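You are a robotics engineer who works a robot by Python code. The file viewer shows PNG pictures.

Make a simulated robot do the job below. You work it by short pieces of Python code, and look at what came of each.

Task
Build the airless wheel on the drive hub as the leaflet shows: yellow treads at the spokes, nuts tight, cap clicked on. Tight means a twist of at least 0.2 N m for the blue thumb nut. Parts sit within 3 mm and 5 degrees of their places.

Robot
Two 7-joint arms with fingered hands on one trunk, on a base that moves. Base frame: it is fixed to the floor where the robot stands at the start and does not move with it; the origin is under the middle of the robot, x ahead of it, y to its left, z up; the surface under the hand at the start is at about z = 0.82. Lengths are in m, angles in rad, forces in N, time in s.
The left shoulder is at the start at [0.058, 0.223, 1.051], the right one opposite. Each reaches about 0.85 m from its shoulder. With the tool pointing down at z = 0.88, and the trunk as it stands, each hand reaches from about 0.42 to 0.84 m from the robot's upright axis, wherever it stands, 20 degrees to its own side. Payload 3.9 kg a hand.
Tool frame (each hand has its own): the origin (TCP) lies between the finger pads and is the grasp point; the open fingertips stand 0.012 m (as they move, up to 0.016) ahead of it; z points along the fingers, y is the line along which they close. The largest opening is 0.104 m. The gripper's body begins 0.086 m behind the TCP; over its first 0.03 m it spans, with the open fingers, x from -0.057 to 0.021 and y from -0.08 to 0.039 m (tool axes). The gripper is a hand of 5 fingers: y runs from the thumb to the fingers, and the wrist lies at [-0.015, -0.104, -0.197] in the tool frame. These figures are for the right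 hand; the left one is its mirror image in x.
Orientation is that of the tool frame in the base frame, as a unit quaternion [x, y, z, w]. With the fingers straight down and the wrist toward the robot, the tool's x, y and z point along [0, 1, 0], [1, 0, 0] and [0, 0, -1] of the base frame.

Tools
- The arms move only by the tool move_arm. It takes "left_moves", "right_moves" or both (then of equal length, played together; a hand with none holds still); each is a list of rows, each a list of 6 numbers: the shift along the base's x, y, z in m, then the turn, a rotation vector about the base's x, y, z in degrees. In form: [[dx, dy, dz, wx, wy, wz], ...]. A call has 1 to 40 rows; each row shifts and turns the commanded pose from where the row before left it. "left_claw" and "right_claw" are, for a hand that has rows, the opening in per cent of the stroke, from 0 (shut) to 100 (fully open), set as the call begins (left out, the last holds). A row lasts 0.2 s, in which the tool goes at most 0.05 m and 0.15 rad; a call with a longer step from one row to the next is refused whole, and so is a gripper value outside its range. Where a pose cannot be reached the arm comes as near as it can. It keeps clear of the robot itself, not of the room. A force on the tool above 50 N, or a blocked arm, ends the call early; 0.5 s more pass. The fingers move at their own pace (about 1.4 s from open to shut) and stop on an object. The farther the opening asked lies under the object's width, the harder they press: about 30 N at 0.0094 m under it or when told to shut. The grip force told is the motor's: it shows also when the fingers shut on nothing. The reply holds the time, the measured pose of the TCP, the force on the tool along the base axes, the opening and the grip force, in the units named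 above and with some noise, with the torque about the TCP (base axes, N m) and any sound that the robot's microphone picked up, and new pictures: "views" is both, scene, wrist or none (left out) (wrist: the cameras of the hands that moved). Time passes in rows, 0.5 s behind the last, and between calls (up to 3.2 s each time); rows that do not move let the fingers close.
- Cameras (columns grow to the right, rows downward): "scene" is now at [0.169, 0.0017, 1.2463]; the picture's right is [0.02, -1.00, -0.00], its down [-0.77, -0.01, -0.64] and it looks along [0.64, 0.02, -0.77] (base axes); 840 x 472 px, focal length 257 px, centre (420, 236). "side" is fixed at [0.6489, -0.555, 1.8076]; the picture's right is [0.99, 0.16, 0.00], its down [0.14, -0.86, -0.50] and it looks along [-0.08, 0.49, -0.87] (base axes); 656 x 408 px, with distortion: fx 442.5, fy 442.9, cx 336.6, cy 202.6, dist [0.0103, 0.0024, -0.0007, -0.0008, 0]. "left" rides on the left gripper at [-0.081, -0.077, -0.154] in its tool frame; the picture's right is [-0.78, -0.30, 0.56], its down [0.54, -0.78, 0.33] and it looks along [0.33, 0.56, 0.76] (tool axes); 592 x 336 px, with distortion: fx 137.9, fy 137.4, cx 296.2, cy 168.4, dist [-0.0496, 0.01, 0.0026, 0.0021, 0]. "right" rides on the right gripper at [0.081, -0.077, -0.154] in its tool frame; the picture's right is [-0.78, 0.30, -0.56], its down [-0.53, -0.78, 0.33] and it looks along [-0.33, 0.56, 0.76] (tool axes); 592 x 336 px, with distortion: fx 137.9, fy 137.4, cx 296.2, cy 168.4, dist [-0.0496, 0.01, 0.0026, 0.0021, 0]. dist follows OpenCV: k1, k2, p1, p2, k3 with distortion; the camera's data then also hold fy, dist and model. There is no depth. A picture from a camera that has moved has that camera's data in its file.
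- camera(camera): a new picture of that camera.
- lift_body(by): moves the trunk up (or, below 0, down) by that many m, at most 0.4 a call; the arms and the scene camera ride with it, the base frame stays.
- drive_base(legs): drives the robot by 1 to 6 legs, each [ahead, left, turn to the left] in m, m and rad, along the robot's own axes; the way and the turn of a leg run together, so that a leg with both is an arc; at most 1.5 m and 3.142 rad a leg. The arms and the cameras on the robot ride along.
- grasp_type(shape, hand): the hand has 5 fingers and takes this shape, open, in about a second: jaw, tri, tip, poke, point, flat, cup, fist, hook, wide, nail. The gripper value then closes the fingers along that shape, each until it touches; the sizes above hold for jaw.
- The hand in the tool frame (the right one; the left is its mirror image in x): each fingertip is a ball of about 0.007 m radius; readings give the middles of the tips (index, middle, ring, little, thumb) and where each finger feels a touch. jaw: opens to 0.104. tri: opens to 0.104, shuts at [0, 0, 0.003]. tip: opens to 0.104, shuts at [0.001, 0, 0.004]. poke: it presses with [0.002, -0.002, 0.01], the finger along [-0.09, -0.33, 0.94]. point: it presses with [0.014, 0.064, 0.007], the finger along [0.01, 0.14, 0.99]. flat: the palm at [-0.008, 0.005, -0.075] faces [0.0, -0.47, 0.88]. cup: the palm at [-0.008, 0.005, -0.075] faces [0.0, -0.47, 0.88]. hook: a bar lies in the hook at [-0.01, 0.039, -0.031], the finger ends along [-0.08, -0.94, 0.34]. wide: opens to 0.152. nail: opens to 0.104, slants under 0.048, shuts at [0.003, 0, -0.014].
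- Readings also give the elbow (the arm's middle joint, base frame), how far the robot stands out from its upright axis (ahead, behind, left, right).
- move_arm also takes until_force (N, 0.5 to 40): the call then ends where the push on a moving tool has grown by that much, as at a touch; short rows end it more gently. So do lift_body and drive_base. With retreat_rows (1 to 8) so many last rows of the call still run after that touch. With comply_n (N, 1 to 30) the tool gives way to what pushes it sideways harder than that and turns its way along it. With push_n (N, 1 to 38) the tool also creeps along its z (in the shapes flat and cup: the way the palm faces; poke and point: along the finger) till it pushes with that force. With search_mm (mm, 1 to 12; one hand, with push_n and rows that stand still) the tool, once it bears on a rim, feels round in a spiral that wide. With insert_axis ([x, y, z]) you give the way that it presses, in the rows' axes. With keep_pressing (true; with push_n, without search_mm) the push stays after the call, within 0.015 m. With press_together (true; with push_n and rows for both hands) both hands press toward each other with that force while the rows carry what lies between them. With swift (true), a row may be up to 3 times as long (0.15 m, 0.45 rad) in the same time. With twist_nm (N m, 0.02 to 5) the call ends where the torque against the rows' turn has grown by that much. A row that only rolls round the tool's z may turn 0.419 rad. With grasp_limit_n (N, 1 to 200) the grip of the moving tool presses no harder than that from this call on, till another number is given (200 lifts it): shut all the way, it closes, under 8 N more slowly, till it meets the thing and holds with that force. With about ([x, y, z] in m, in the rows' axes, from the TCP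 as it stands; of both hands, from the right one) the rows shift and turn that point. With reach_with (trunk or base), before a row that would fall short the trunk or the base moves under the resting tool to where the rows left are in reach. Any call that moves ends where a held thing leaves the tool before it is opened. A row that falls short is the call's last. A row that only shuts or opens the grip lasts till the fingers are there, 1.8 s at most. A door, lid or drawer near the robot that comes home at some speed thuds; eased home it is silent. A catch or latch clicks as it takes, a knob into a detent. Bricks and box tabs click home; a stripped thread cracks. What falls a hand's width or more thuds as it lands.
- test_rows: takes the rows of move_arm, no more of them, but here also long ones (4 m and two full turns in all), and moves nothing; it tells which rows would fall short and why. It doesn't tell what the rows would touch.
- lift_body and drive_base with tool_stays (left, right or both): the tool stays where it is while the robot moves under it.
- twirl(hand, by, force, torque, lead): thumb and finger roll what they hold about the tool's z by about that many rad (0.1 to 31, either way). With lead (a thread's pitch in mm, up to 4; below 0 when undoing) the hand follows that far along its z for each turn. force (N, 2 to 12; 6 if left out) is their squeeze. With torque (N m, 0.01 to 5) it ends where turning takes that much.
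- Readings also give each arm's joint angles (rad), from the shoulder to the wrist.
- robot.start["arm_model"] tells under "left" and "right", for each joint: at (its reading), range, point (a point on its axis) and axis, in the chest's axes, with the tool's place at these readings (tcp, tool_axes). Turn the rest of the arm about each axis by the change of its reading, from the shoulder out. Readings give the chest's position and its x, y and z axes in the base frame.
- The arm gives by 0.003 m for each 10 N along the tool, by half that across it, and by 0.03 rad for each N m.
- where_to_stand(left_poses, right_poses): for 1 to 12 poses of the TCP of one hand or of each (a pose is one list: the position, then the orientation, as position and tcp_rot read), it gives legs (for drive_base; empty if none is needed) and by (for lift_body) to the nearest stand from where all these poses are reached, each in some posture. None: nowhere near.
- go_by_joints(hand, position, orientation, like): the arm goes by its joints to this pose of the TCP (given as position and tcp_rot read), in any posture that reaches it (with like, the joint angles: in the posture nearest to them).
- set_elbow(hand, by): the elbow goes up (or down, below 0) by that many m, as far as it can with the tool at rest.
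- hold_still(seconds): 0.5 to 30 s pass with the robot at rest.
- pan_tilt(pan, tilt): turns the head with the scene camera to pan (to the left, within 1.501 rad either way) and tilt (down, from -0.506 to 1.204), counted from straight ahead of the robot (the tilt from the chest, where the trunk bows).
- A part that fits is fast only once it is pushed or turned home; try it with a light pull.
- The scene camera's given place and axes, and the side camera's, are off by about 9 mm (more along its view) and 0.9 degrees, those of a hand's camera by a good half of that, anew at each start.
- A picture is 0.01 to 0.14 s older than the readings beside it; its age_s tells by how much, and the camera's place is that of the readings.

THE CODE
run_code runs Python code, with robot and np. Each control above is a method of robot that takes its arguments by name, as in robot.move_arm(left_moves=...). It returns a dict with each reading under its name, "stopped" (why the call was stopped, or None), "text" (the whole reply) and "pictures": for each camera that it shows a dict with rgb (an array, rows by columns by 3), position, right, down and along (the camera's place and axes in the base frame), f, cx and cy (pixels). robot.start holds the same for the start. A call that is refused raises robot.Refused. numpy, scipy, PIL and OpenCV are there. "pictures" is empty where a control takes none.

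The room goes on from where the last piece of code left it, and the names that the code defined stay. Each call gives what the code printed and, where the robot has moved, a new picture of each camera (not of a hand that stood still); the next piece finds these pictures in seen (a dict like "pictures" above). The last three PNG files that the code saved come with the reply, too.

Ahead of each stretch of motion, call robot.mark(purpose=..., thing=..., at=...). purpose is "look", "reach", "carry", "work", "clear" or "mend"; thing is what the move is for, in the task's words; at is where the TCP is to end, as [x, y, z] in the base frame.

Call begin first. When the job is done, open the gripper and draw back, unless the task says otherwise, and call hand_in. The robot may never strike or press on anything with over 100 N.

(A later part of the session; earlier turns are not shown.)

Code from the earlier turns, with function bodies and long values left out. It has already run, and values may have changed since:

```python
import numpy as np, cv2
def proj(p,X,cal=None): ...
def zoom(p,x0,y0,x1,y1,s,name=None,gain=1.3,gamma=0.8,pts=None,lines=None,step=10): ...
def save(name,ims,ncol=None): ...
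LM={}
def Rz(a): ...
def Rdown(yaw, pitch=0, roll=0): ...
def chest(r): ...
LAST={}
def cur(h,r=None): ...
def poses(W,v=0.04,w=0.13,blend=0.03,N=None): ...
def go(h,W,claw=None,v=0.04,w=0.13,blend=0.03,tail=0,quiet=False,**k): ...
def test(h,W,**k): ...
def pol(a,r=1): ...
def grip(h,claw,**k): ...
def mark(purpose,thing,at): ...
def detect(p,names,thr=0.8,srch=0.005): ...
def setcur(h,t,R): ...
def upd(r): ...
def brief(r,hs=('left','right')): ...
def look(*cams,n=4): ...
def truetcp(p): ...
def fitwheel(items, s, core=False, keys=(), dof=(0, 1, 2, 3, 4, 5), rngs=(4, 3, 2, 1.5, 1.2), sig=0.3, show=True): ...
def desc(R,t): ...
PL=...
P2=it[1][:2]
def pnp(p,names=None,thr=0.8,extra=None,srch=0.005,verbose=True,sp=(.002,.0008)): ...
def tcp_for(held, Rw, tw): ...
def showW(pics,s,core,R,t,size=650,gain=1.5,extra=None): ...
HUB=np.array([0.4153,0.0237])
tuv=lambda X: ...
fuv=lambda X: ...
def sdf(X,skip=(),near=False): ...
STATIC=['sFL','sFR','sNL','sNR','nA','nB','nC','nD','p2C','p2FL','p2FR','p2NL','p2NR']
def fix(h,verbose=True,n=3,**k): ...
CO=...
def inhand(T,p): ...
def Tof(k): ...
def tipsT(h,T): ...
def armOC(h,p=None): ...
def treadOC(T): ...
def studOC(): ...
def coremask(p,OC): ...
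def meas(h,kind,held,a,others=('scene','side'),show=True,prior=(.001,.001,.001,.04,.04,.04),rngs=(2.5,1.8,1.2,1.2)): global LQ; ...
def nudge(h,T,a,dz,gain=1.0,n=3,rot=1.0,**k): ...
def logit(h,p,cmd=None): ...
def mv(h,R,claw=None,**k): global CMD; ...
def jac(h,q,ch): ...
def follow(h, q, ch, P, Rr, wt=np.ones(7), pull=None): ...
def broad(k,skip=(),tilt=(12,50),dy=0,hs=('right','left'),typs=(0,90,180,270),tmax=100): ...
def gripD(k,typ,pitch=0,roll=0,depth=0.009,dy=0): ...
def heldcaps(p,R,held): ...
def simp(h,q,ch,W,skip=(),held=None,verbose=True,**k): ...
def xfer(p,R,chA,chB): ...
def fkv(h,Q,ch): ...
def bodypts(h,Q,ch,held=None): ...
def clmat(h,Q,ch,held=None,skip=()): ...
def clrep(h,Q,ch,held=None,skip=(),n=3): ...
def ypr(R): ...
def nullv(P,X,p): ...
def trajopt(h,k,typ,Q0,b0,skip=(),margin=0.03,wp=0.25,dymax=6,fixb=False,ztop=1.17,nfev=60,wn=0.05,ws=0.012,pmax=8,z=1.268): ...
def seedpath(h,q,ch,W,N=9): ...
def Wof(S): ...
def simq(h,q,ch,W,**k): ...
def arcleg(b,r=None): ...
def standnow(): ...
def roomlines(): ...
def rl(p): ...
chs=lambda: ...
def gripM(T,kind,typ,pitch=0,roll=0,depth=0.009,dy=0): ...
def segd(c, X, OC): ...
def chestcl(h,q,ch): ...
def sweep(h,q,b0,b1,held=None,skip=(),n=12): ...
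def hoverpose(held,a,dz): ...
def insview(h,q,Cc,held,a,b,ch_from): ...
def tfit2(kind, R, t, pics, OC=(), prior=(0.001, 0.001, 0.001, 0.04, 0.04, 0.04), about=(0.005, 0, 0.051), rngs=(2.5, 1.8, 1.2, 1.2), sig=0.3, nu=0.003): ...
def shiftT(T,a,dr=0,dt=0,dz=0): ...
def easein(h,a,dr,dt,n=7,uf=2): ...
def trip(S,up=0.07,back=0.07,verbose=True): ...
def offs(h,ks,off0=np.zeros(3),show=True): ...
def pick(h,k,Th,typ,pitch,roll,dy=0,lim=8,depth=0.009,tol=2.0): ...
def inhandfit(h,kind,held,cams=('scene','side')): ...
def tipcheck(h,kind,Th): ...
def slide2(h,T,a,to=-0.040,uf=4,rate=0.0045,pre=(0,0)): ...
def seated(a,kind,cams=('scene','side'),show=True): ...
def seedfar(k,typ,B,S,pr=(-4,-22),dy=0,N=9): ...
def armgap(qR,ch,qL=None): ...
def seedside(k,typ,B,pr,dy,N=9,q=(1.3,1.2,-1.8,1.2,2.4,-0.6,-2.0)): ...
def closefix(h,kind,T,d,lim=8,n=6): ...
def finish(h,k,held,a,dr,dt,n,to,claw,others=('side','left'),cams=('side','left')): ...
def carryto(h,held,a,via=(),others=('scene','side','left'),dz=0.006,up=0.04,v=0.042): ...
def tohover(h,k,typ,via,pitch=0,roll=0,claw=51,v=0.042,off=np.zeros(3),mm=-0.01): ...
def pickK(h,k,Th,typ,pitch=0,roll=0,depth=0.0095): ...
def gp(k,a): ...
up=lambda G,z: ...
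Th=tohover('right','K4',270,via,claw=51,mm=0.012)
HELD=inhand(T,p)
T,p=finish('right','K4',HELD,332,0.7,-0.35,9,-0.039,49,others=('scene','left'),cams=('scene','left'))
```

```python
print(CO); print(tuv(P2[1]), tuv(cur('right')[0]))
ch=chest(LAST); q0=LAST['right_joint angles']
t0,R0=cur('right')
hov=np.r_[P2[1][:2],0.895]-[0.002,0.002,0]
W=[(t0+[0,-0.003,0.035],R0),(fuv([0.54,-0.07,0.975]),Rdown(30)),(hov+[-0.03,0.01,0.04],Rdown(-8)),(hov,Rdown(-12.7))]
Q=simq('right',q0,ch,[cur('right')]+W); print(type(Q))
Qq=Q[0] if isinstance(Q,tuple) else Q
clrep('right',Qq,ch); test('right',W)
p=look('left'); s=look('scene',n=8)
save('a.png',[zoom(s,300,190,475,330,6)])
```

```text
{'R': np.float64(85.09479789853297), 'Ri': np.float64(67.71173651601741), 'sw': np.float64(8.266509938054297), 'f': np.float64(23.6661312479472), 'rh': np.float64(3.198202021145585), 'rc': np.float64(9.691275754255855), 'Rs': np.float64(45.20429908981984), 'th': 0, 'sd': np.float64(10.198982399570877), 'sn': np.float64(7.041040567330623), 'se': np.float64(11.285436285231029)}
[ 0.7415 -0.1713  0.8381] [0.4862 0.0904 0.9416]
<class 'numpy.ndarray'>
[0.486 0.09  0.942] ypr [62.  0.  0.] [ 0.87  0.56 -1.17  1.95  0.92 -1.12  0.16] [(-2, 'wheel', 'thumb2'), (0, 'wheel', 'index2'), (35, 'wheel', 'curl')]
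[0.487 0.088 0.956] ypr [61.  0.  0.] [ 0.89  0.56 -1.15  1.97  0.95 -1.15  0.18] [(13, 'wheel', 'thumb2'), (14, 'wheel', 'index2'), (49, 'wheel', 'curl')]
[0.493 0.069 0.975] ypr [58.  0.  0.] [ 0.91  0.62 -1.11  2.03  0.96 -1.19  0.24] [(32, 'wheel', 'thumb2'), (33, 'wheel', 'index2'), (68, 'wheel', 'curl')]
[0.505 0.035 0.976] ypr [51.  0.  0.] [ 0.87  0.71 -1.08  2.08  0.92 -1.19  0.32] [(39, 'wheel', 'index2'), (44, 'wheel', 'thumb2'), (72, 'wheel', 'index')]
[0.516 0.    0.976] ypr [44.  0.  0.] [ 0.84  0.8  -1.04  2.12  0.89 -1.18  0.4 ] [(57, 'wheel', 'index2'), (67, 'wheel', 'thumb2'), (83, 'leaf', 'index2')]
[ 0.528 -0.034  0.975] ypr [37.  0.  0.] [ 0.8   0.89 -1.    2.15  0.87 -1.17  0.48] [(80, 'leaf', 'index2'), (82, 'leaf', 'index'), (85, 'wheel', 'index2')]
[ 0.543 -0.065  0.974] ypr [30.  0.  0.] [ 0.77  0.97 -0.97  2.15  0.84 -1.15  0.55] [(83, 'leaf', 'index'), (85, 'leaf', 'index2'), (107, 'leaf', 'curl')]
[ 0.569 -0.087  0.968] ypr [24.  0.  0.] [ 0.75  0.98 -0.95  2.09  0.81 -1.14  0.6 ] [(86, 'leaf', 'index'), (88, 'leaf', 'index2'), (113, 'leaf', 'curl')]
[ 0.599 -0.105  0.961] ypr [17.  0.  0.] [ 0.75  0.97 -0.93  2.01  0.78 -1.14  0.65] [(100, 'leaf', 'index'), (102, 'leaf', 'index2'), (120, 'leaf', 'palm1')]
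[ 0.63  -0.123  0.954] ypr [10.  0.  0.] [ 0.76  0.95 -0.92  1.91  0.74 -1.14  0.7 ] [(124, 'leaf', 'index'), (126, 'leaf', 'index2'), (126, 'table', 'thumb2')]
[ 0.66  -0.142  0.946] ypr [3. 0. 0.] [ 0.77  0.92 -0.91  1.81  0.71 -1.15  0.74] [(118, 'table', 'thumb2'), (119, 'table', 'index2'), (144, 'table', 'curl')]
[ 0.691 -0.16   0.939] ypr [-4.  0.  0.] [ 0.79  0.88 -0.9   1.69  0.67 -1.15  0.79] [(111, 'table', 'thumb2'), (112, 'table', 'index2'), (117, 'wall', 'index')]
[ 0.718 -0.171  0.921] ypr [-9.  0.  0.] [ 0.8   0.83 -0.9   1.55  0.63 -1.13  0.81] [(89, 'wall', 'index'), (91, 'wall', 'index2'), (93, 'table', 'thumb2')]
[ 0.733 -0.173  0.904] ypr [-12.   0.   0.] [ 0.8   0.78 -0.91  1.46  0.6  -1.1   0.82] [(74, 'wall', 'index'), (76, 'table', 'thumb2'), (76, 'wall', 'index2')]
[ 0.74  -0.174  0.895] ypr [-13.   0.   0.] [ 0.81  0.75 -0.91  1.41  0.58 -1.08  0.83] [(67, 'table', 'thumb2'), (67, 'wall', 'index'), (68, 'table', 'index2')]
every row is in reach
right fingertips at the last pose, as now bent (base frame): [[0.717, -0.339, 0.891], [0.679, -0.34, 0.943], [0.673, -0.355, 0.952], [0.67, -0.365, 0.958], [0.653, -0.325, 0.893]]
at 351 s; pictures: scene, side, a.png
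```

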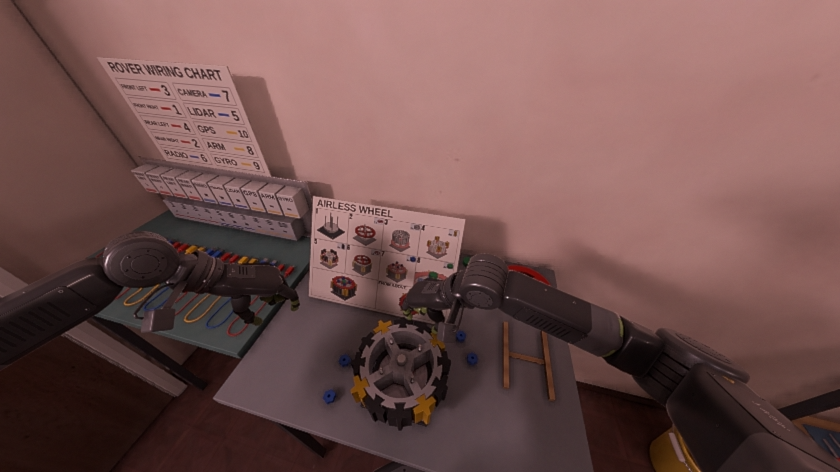

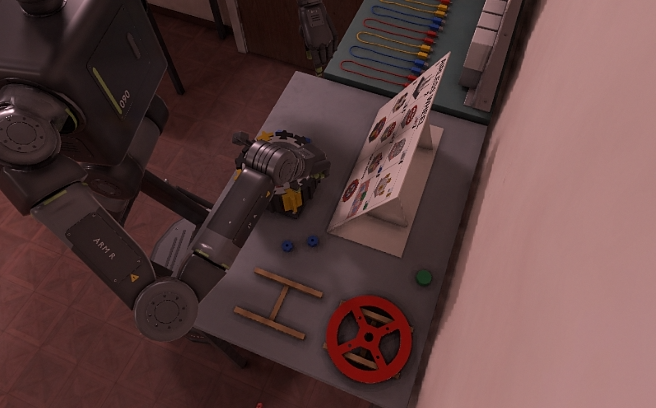

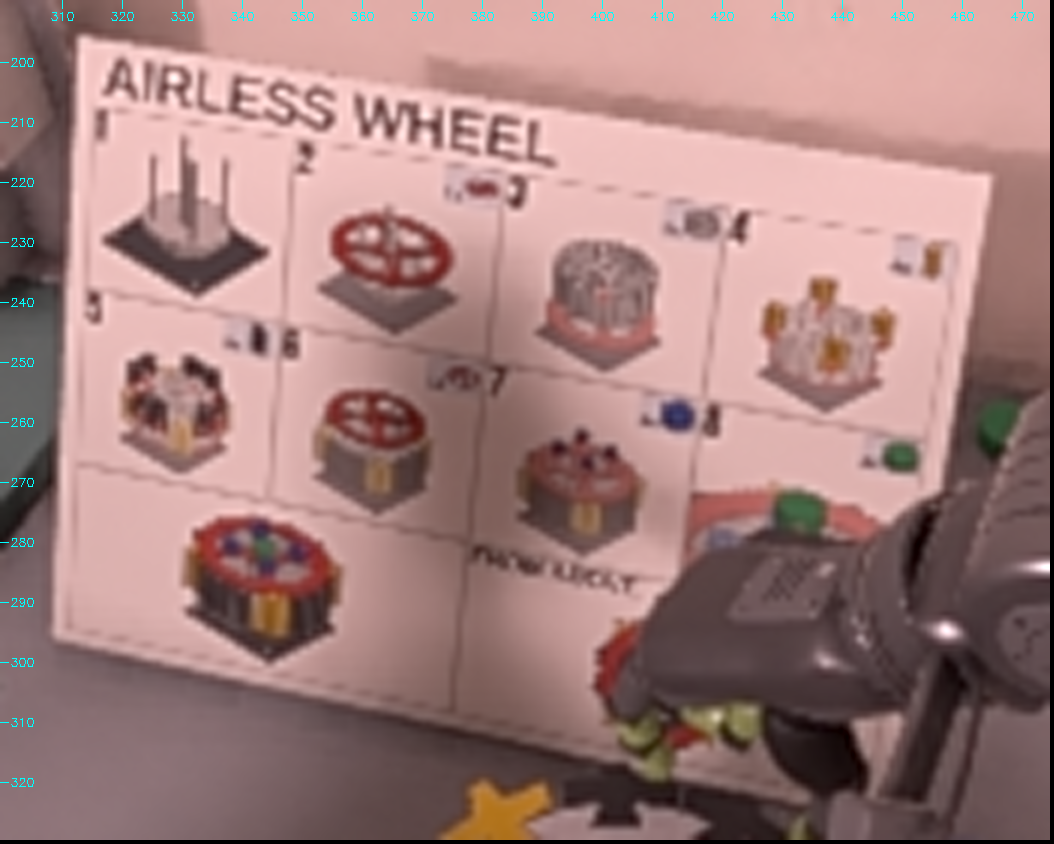

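```python
hov=np.r_[P2[1][:2],0.885]
W=[(t0+[0,-0.003,0.035],R0),(fuv([0.54,-0.07,0.975]),Rdown(30)),(hov+[-0.03,0.01,0.04],Rdown(-8)),(hov,Rdown(-12.7))]
mark('reach','second red plate',hov)
go('right',W)
r=upd(robot.grasp_type(shape='tri',hand='right')); brief(r,('right',)); print(r['right_fingertips'])
p=look('right'); pnp(p); print(truetcp(p)[0],ypr(truetcp(p)[1]), cur('right')[0])
_,it=fitwheel([[P2[0],P2[1],(p,)]],PL,False,dof=(0,1,5)); print(desc(*it[0][:2]))
save('a.png',showW([p],PL,False,*it[0][:2],size=900))
```

```text
t 354.7 stopped: None
  right [ 0.6864 -0.3284  0.8863] (raw-) [-1.  -0.5  0.6] yaw -12.7 z [-0.006 -0.003 -1.   ] F [-0.3, -0.2, -0.4] M [0.04, -0.01, 0.02] w 0.051 g 0.0 
    q [0.808, 0.75, -0.925, 1.403, 0.576, -1.08, 0.836] elb [0.3069, -0.4471, 1.1047]
    err mm [0.0954 0.55   1.2984] deg [-0.17  0.36 -0.  ] rows 14
t 355.6 stopped: None
  right [ 0.6863 -0.3284  0.8862] (raw-) [-1.  -0.6  0.6] yaw -12.7 z [-0.006 -0.003 -1.   ] F [-0.2, 0.1, 0.1] M [-0.03, -0.03, 0.01] w 0.0941 g 0.1 
    q [0.808, 0.75, -0.925, 1.403, 0.576, -1.08, 0.836] elb [0.3078, -0.4479, 1.1041]
[[0.0082, 0.0549, 0.004], [-0.0087, 0.0518, 0.0041], [-0.0251, -0.0073, -0.0559], [-0.0368, -0.0081, -0.0617], [0.0002, -0.0586, 0.0026]]
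pnp right {'p2C': 0.17, 'p2FL': 0.28, 'p2FR': 0.16, 'p2NL': 0.13} [ 0.2  1.  -0.2  0.7 -0.2  0.3]
[ 0.6867 -0.3292  0.8866] [-12.7047  -0.2757  -0.2966] [ 0.6863 -0.3284  0.8862]
edges 231 med px 0.16 {}
[ 0.6862 -0.3291  0.8381] yaw 32.48 tilt [0. 0.]
at 356 s; pictures: scene, right, side, a.png
```

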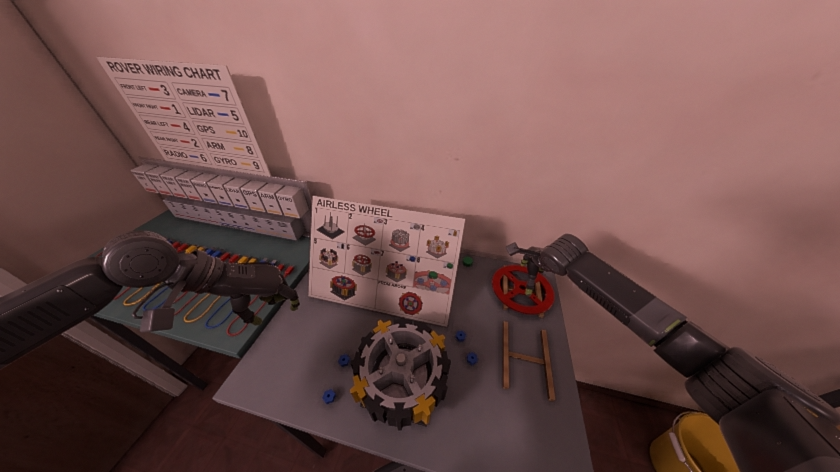

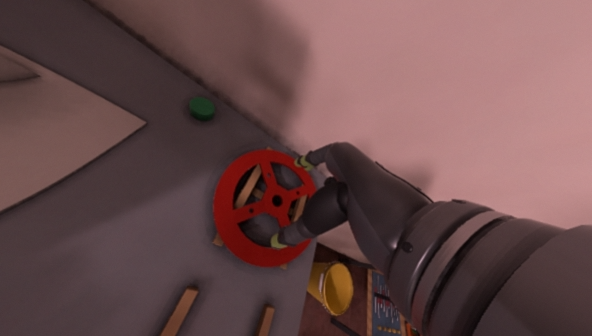

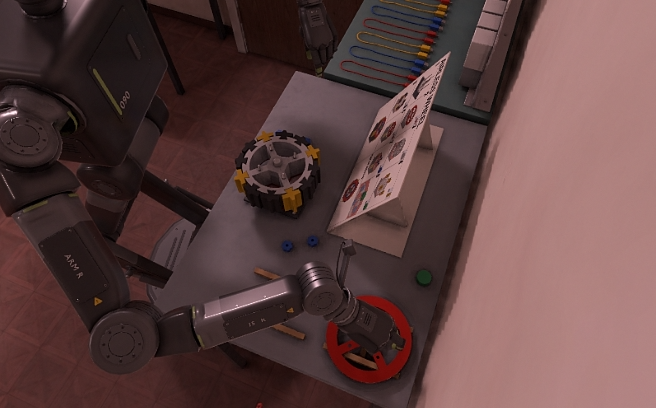

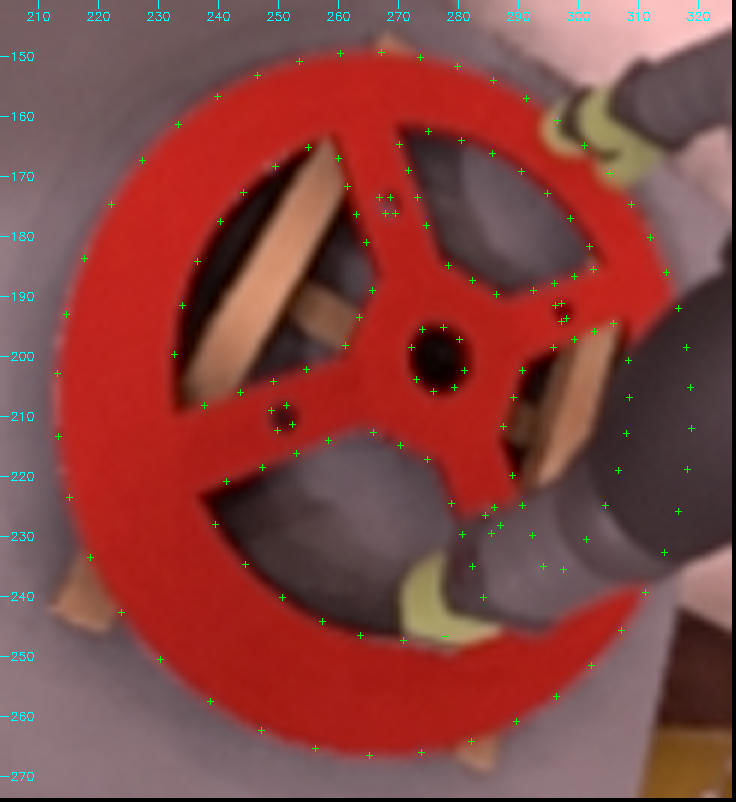

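```python
setcur('right',*truetcp(p)); P2=[it[0][0],it[0][1]]
tg=np.r_[P2[1][:2],0.8355]
mark('reach','second red plate',tg)
r=go('right',[(tg,Rdown(-12.5))],claw=60,v=0.011,until_force=4)
p=look('right'); pnp(p); print(truetcp(p)[0],ypr(truetcp(p)[1]), r['right_fingertips'])
save('a.png',showW([p],PL,False,*P2,size=900))
```

```text
t 358.6 stopped: None
  right [ 0.6868 -0.3323  0.8333] (raw-) [-0.8 -0.5  0.4] yaw -12.8 z [ 0.002 -0.002 -1.   ] F [0.4, -0.3, 0.7] M [-0.03, 0.01, 0.02] w 0.0641 g 0.1 
    q [0.745, 0.698, -0.935, 1.286, 0.511, -0.951, 0.845] elb [0.3008, -0.4338, 1.0863]
    err mm [ 0.6348 -3.2259 -2.2321] deg [-0.13 -0.1  -0.33] rows 7
pnp right {'p2C': 0.31, 'p2FL': 0.62, 'p2FR': 0.39, 'p2NL': 0.09} [-0.1 -0.1  0.  -0.3 -0.3  0. ]
[ 0.687  -0.3319  0.8331] [-12.8331   0.1192  -0.0988] [[0.0087, 0.0381, 0.0038], [-0.0092, 0.0394, 0.004], [-0.0246, -0.0077, -0.0548], [-0.0355, -0.0074, -0.0614], [0.0006, -0.0389, 0.004]]
at 359 s; pictures: scene, right, side, a.png
```

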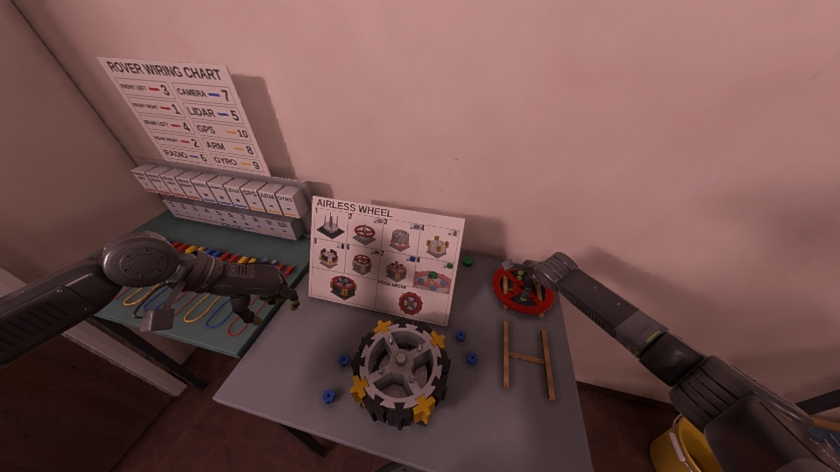

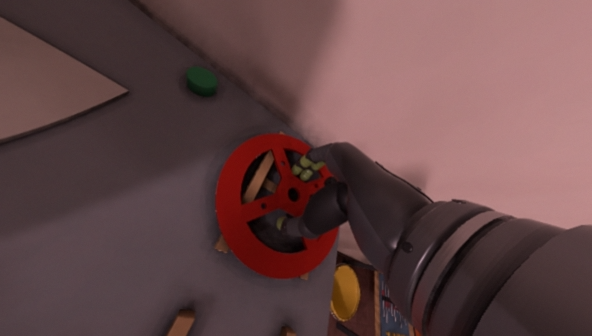

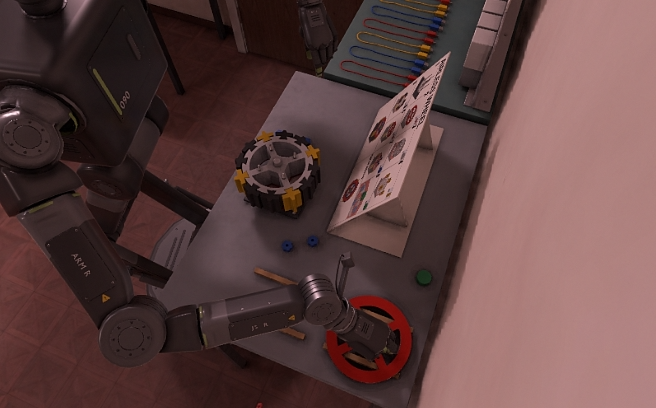

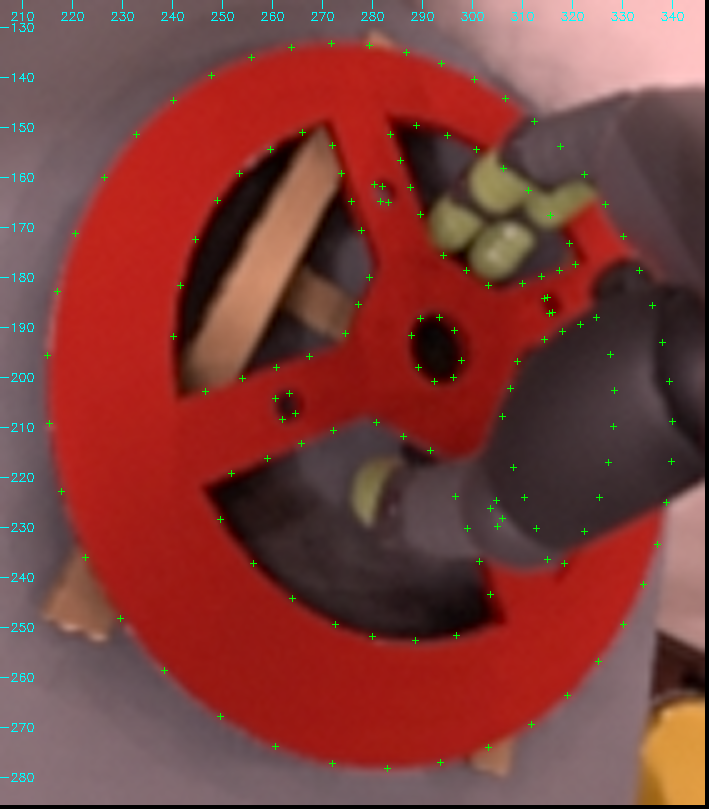

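```python
setcur('right',*truetcp(p)); d=tg-cur('right')[0]
mv('right',[np.r_[d*0.85/2,0,0,0]]*2)
p=look('right'); pnp(p); print(truetcp(p)[0]-tg)
if np.abs(truetcp(p)[0]-tg).max()<0.0018:
    r=grip('right',0,grasp_limit_n=14)
    for k in ('p2C','p2FL','p2FR','p2NL','p2NR'): STATIC.remove(k)
    p=look('right'); _,it=fitwheel([[P2[0],P2[1],(p,)]],PL,False); print(desc(*it[0][:2]), cur('right')[0])
    save('a.png',showW([p],PL,False,*it[0][:2],size=900))
```

```text
t 359.8 stopped: None
  right [ 0.6865 -0.3277  0.8354] (raw-) [-0.1 -1.   1.3] yaw -12.8 z [ 0.002 -0.001 -1.   ] F [0.0, -0.6, 0.5] M [-0.02, 0.02, -0.01] w 0.0641 g 0.0 
    q [0.747, 0.695, -0.935, 1.299, 0.506, -0.963, 0.852] elb [0.3048, -0.4332, 1.0848]
pnp right {'p2C': 0.29, 'p2FL': 0.54, 'p2NL': 0.07} [ 0.4  0.1 -0.6  0.2 -0.4  0.3]
[ 0.0008  0.0012 -0.    ]
t 361.7 stopped: None
  right [ 0.6864 -0.3279  0.8352] (raw-) [-0.1 -1.   1.3] yaw -12.9 z [ 0.002 -0.002 -1.   ] F [0.4, -0.5, 0.5] M [0.0, 0.01, -0.09] w 0.0406 g 14.3 
    q [0.747, 0.695, -0.935, 1.299, 0.504, -0.965, 0.853] elb [0.3048, -0.4332, 1.0848]
  * right_mean force [0.01, -0.19, -0.07]
  * right_touch [[0.0104, 0.0235, 0.0044], [-0.0077, 0.0237, 0.0039], None, None, [-0.001, -0.0239, 0.0024]]
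    tips [[0.0083, 0.0273, 0.0044], [-0.0077, 0.0285, 0.0039], [-0.0248, -0.0075, -0.0601], [-0.0364, -0.0076, -0.0662], [0.0007, -0.0285, 0.003]]
edges 204 med px 0.13 {}
[ 0.6858 -0.3289  0.8382] yaw 34.04 tilt [ 0.08 -0.55] [ 0.6864 -0.3279  0.8352]
at 362 s; pictures: scene, right, side, a.png
```

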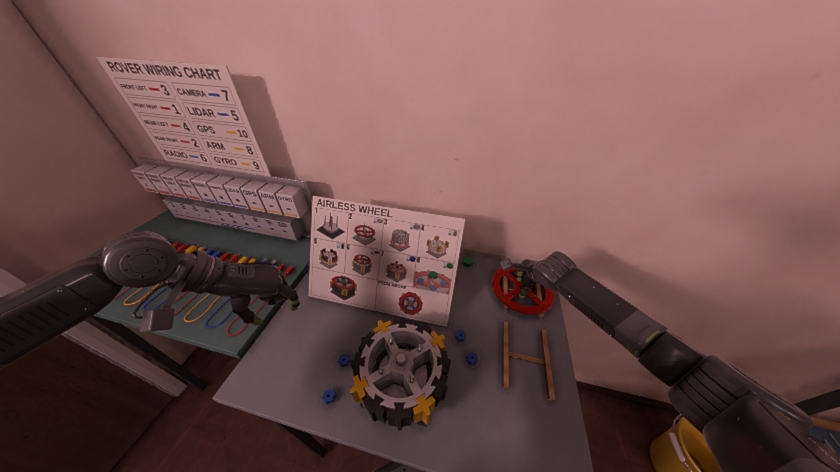

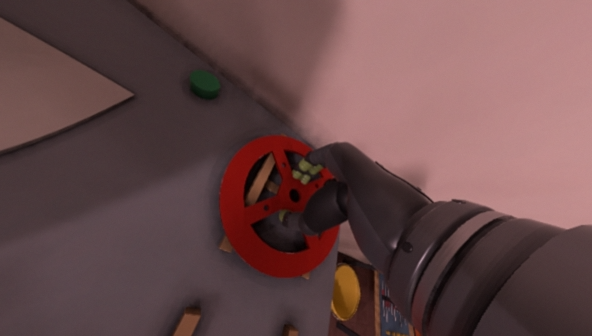

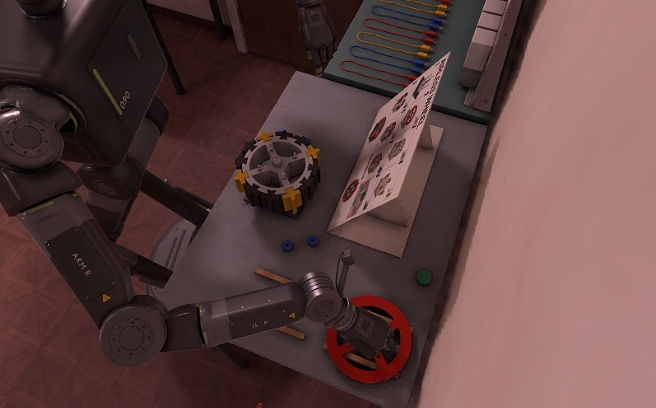

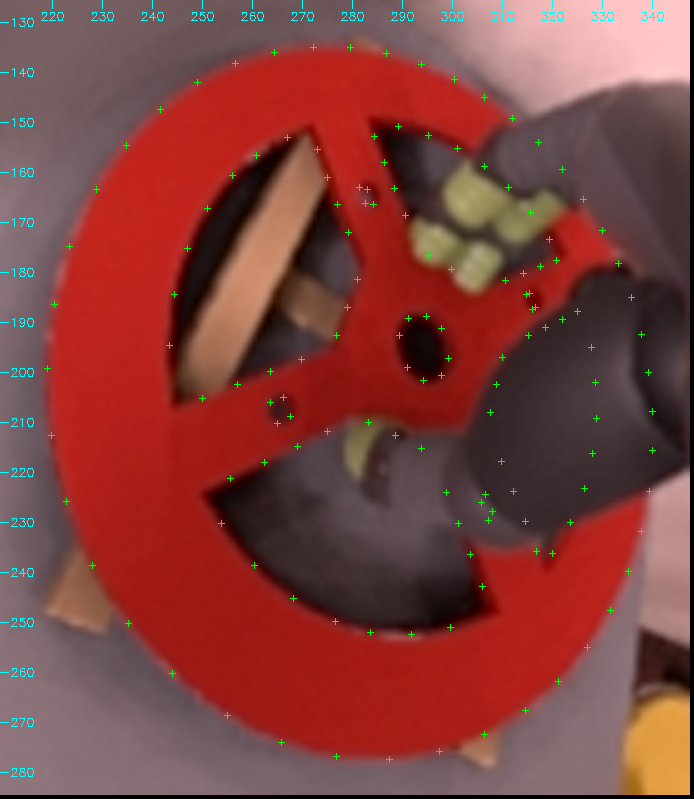

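```python
t,R=cur('right'); HP=(R.T@it[0][0],R.T@(it[0][1]-t)); print(HP[1])
Rw=Rz(122.3); 
tE,RE=tcp_for(HP,Rw,np.r_[HUB,0.966]); print(tE,ypr(RE))
W=[(t+[0,0,0.035],R),(fuv([0.55,-0.13,0.965]),Rdown(25)),(fuv([0.44,-0.0,0.988]),Rdown(60)),(tE+[0.003,-0.01,0.02],RE),(tE,RE)]
ch=chest(LAST); Q=simq('right',LAST['right_joint angles'],ch,[cur('right')]+W,v=0.035,w=0.11)
clrep('right',Q,ch); print([chestcl('right',q,ch) for q in Q[-6:]]); test('right',W,v=0.035,w=0.11)
# plate rim clearance
P_,Rr_=poses([cur('right')]+W,v=0.035,w=0.11)
for a,b in zip(P_,Rr_.as_matrix()):
    X=np.array([a+b@(HP[1]+HP[0]@np.r_[pol(k,0.092),-0.004]) for k in range(0,360,15)]); D=sdf(X); print({k:round(v.min()*1000) for k,v in D.items() if v.min()<0.06})
```

```text
[-0.0011 -0.0003 -0.0029]
[0.4143 0.0243 0.9631] [75.3808  0.3431 -0.5757]
[ 0.741 -0.17   0.835] ypr [-13.   0.  -0.] [ 0.75  0.69 -0.94  1.28  0.51 -0.95  0.85] [(7, 'table', 'thumb2'), (8, 'table', 'index2'), (33, 'table', 'curl')]
[ 0.741 -0.17   0.848] ypr [-13.   0.  -0.] [ 0.76  0.7  -0.93  1.31  0.52 -0.98  0.84] [(20, 'table', 'thumb2'), (22, 'table', 'index2'), (47, 'table', 'curl')]
[ 0.73  -0.168  0.872] ypr [-11.   0.  -0.] [ 0.76  0.75 -0.92  1.42  0.56 -1.03  0.83] [(44, 'table', 'thumb2'), (45, 'table', 'index2'), (70, 'table', 'curl')]
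[ 0.703 -0.162  0.889] ypr [-5.  0. -0.] [ 0.74  0.83 -0.92  1.57  0.6  -1.05  0.79] [(61, 'table', 'thumb2'), (62, 'table', 'index2'), (87, 'table', 'curl')]
[ 0.674 -0.156  0.904] ypr [ 1.  0. -0.] [ 0.71  0.9  -0.92  1.7   0.65 -1.05  0.75] [(76, 'table', 'thumb2'), (77, 'table', 'index2'), (102, 'table', 'curl')]
[ 0.645 -0.15   0.918] ypr [ 6.  0. -0.] [ 0.7   0.97 -0.92  1.83  0.7  -1.05  0.71] [(90, 'table', 'thumb2'), (91, 'table', 'index2'), (116, 'table', 'curl')]
[ 0.615 -0.144  0.933] ypr [12.  0. -0.] [ 0.69  1.04 -0.92  1.94  0.75 -1.04  0.67] [(105, 'table', 'thumb2'), (106, 'table', 'index2'), (131, 'table', 'curl')]
[ 0.586 -0.138  0.947] ypr [18.  0. -0.] [ 0.68  1.09 -0.92  2.05  0.81 -1.03  0.62] [(119, 'table', 'thumb2'), (120, 'table', 'index2'), (132, 'leaf', 'index')]
[ 0.558 -0.129  0.96 ] ypr [24.  0. -0.] [ 0.68  1.14 -0.92  2.14  0.86 -1.02  0.56] [(127, 'leaf', 'index'), (129, 'leaf', 'index2'), (132, 'table', 'thumb2')]
[ 0.535 -0.113  0.968] ypr [30.  0. -0.] [ 0.69  1.14 -0.94  2.2   0.9  -1.03  0.51] [(121, 'leaf', 'index'), (123, 'leaf', 'index2'), (140, 'table', 'thumb2')]
[ 0.517 -0.09   0.972] ypr [36.  0. -0.] [ 0.71  1.1  -0.95  2.23  0.92 -1.05  0.45] [(115, 'wheel', 'index2'), (117, 'leaf', 'index'), (119, 'leaf', 'index2')]
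[ 0.498 -0.068  0.976] ypr [42.  0. -0.] [ 0.74  1.06 -0.98  2.26  0.94 -1.08  0.4 ] [(87, 'wheel', 'index2'), (102, 'wheel', 'index'), (113, 'wheel', 'thumb2')]
[ 0.479 -0.046  0.98 ] ypr [48.  0. -0.] [ 0.76  1.   -1.    2.29  0.96 -1.11  0.35] [(62, 'wheel', 'index2'), (85, 'wheel', 'index'), (92, 'wheel', 'thumb2')]
[ 0.46  -0.024  0.984] ypr [54.  0. -0.] [ 0.79  0.94 -1.03  2.3   0.99 -1.14  0.3 ] [(46, 'wheel', 'index2'), (74, 'wheel', 'thumb2'), (78, 'wheel', 'index')]
[0.442 0.001 0.987] ypr [59.  0. -0.] [ 0.82  0.86 -1.06  2.3   1.   -1.18  0.26] [(45, 'wheel', 'index2'), (57, 'wheel', 'thumb2'), (68, 'wheel', 'index')]
[0.429 0.031 0.987] ypr [65.  0. -0.] [ 0.85  0.75 -1.1   2.28  1.   -1.21  0.23] [(27, 'wheel', 'index2'), (44, 'wheel', 'thumb2'), (61, 'wheel', 'index')]
[0.419 0.063 0.985] ypr [69.  0. -0.] [ 0.88  0.65 -1.13  2.23  0.99 -1.23  0.2 ] [(23, 'wheel', 'index2'), (37, 'wheel', 'thumb2'), (58, 'wheel', 'curl')]
[0.409 0.092 0.981] ypr [73.  0. -0.] [ 0.9   0.55 -1.17  2.18  0.99 -1.24  0.16] [(19, 'wheel', 'thumb2'), (20, 'wheel', 'index2'), (55, 'wheel', 'curl')]
[0.402 0.108 0.971] ypr [75.  0. -1.] [ 0.89  0.5  -1.2   2.14  0.96 -1.22  0.15] [(8, 'wheel', 'thumb2'), (9, 'wheel', 'index2'), (44, 'wheel', 'curl')]
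[0.399 0.114 0.963] ypr [75.  0. -1.] [ 0.88  0.48 -1.22  2.12  0.94 -1.21  0.14] [(0, 'wheel', 'thumb2'), (1, 'wheel', 'index2'), (36, 'wheel', 'curl')]
[0.086, 0.083, 0.082, 0.082, 0.081, 0.08]
every row is in reach
right fingertips at the last pose, as now bent (base frame): [[0.413, 0.054, 0.96], [0.429, 0.05, 0.96], [0.436, 0.011, 1.025], [0.446, 0.007, 1.031], [0.406, -0.003, 0.961]]
{'wall': 35, 'table': 8}
{'wall': 35, 'table': 21}
{'wall': 46, 'table': 45}
{}
{}
{}
{}
{}
{}
{}
{'wheel': 56}
{'wheel': 46}
{'wheel': 48}
{'wheel': 34}
{'wheel': 35}
{'wheel': 35}
{'wheel': 34}
{'wheel': 35}
{'wheel': 40}
{'wheel': 32}
at 362 s; pictures: scene, side
```

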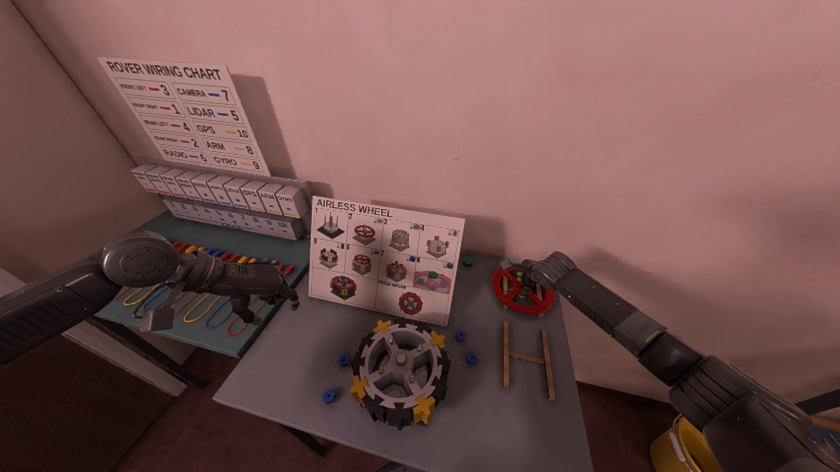

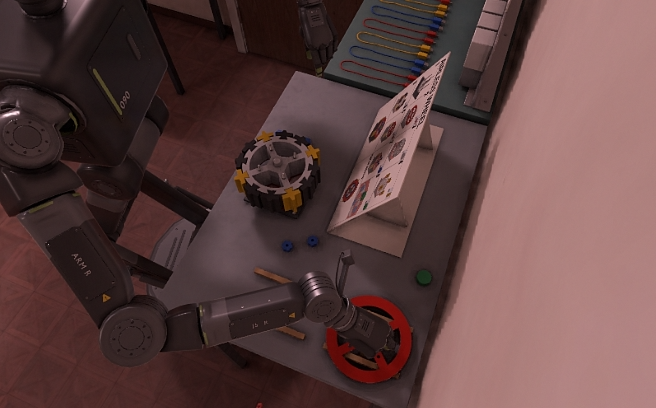

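```python
mark('carry','second red plate',tE)
r=go('right',W,v=0.032,w=0.10)
t,R=cur('right'); Rg,tg_=R@HP[0],t+R@HP[1]
p=look('right'); _,it=fitwheel([[Rg,tg_,(p,)]],PL,False); print(desc(*it[0][:2]), cur('right')[0])
s_,l_=look('scene','left')
save('a.png',showW([p,s_,l_],PL,False,*it[0][:2],size=700),2)
```

```text
t 366.9 stopped: None
  right [0.4115 0.0253 0.9634] (raw-) [-0.  -0.6  1.4] yaw 75.7 z [ 0.008  0.006 -1.   ] F [-0.1, 0.2, -2.2] M [-0.02, 0.05, -0.02] w 0.0397 g 14.3 
    q [0.897, 0.489, -1.237, 2.129, 0.944, -1.201, 0.155] elb [0.3554, -0.3766, 1.0872]
  * right_touch [[0.0117, 0.0238, 0.0042], [-0.0116, 0.0242, 0.004], None, None, [-0.0014, -0.0237, 0.0024]]
    err mm [-2.8378  1.006   0.3746] deg [0.17 0.17 0.28] rows 20
edges 209 med px 0.21 {}
[0.4138 0.0241 0.9655] yaw 125.39 tilt [ 0.56 -0.53] [0.4115 0.0253 0.9634]
at 367 s; pictures: scene, right, side, a.png
```

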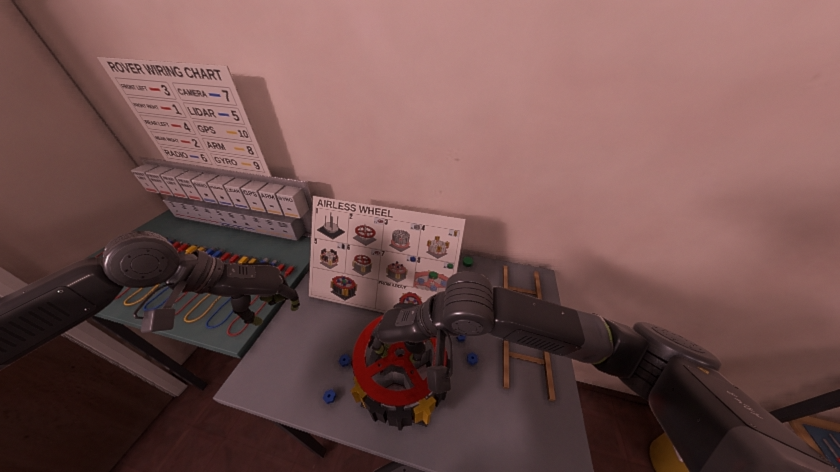

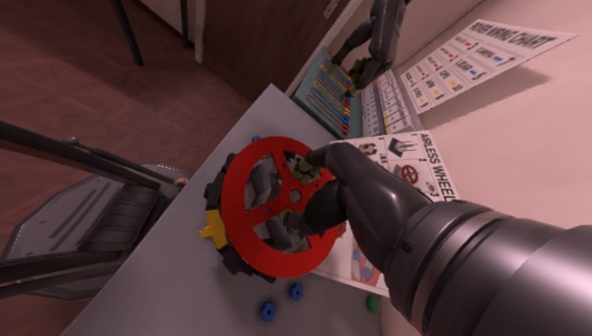

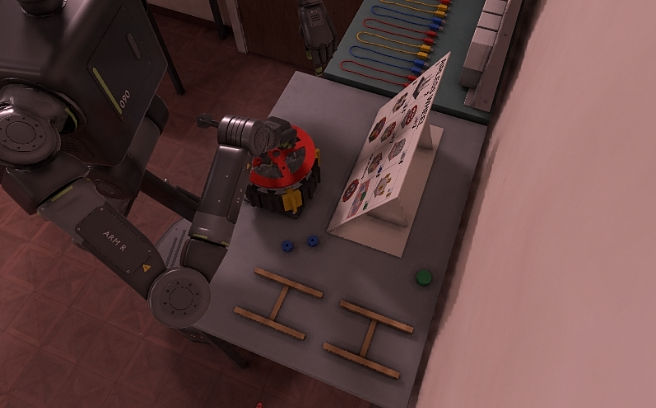

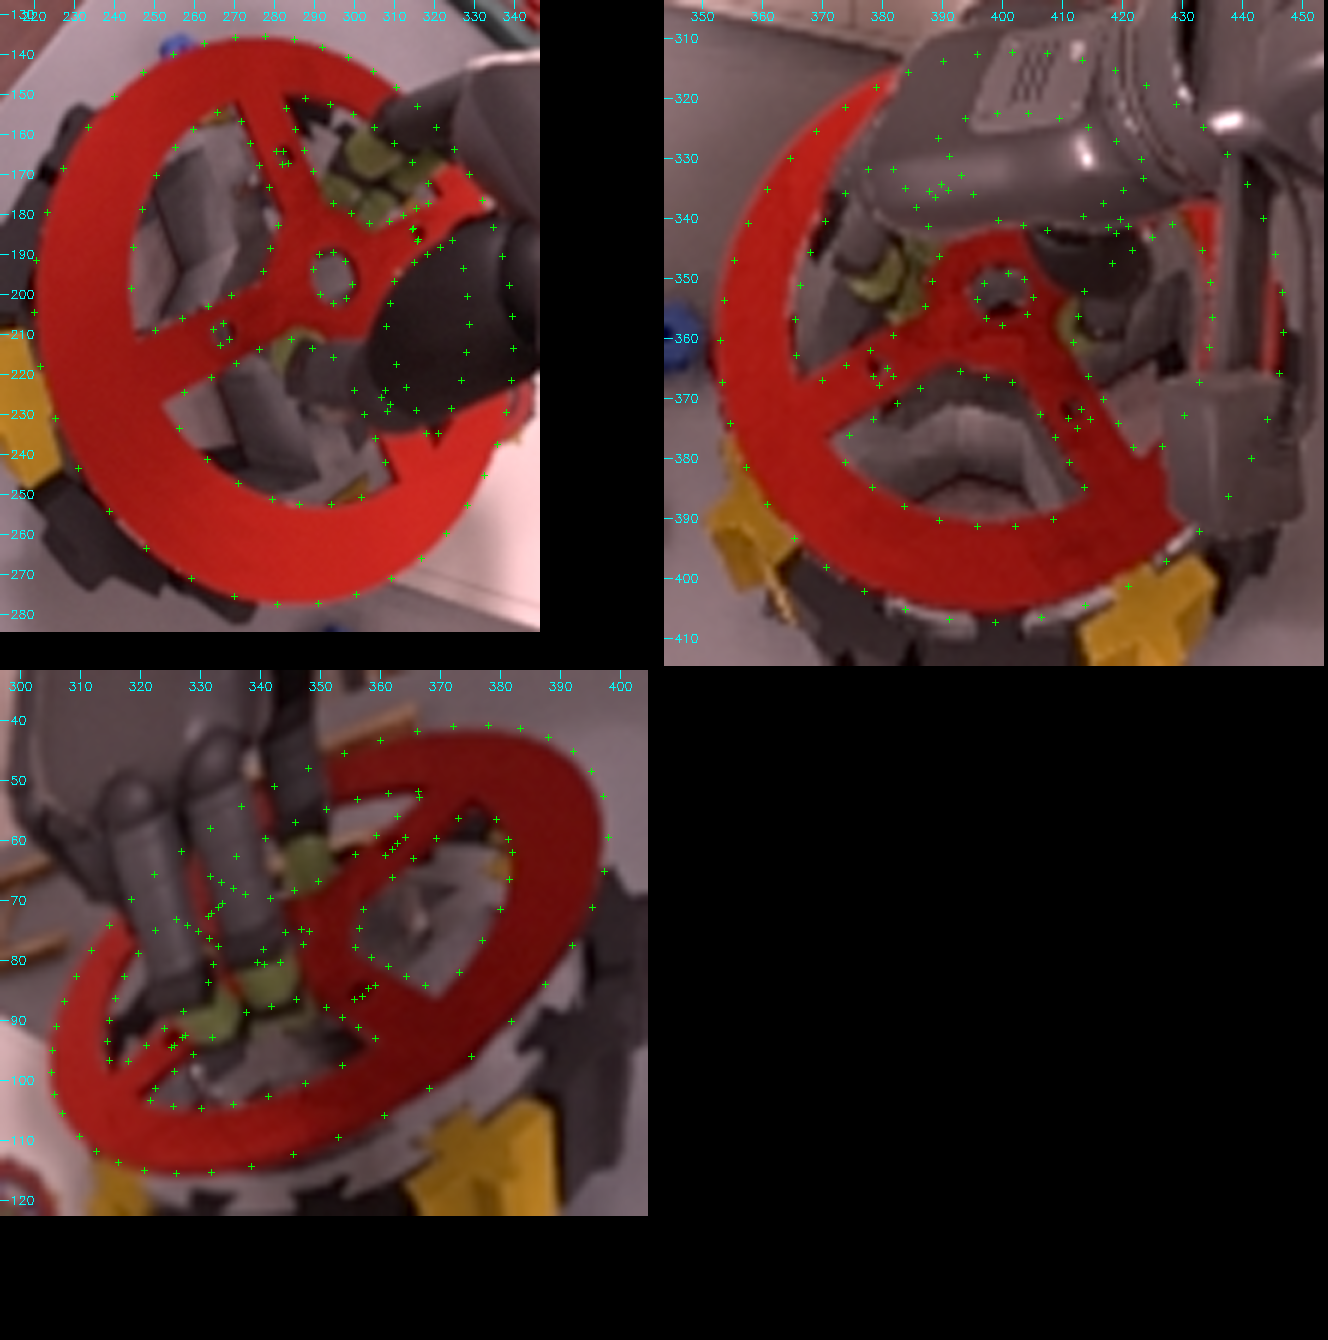

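```python
FIXP={q['cam']:(q['Rfix'],q['tfix']) for q in LQ}
def lookfix(c_,n=4):
    q=look(c_,n=n); q['Rfix'],q['tfix']=FIXP[c_]; return q
def resid(q,names=None):
    d=detect(q,names or STATIC,0.8,0.004); return {k:(d[k]-proj(q,LM[k])).round(2).tolist() for k in d}
for q in LQ: print(q['cam'],'old',resid(q))
s_,l_=lookfix('scene'),lookfix('left')
for q in (s_,l_): print(q['cam'],'new',resid(q))
p=look('right'); pnp(p); sd=look('side'); pnp(sd,sp=(1e-4,1e-4))
for pics in [(p,),(s_,),(l_,),(sd,),(s_,l_),(p,s_,l_,sd)]:
    _,i2=fitwheel([[it[0][0],it[0][1],pics]],PL,False,show=False); print([q['cam'] for q in pics],desc(*i2[0][:2]))
save('a.png',showW([p,s_,l_,sd],PL,False,*i2[0][:2],size=700),2)
```

```text
scene old {'nA': [0.03, 0.01], 'nB': [-0.15, 0.08], 'nC': [0.06, 0.01], 'nD': [0.03, -0.06]}
left old {'nA': [-0.24, -0.07], 'nB': [0.08, -0.2]}
scene new {'nA': [0.08, 0.0], 'nB': [-0.07, 0.0], 'nD': [0.09, -0.04]}
left new {'nA': [-0.17, -0.08], 'nB': [0.09, -0.21]}
pnp right {'nC': 0.07, 'nD': 0.11} [ 3.6  1.4 -1.2  1.5 -0.7  0.9]
pnp side {'nA': 0.39, 'nC': 0.12, 'nD': 0.01} [ 0.  0. -0.  0. -0. -0.]
['right'] [0.4154 0.026  0.9661] yaw 125.47 tilt [ 0.4 -0.7]
['scene'] [0.4162 0.026  0.9661] yaw 125.44 tilt [-0.37 -0.07]
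['left'] [0.4157 0.0259 0.9654] yaw 125.35 tilt [-0.01 -0.43]
['side'] [0.4152 0.0282 0.9622] yaw 125.36 tilt [ 0.23 -1.3 ]
['scene', 'left'] [0.4161 0.0261 0.9656] yaw 125.56 tilt [ 0.16 -0.44]
['right', 'scene', 'left', 'side'] [0.4159 0.026  0.9656] yaw 125.44 tilt [ 0.23 -0.71]
at 367 s; pictures: a.png
```

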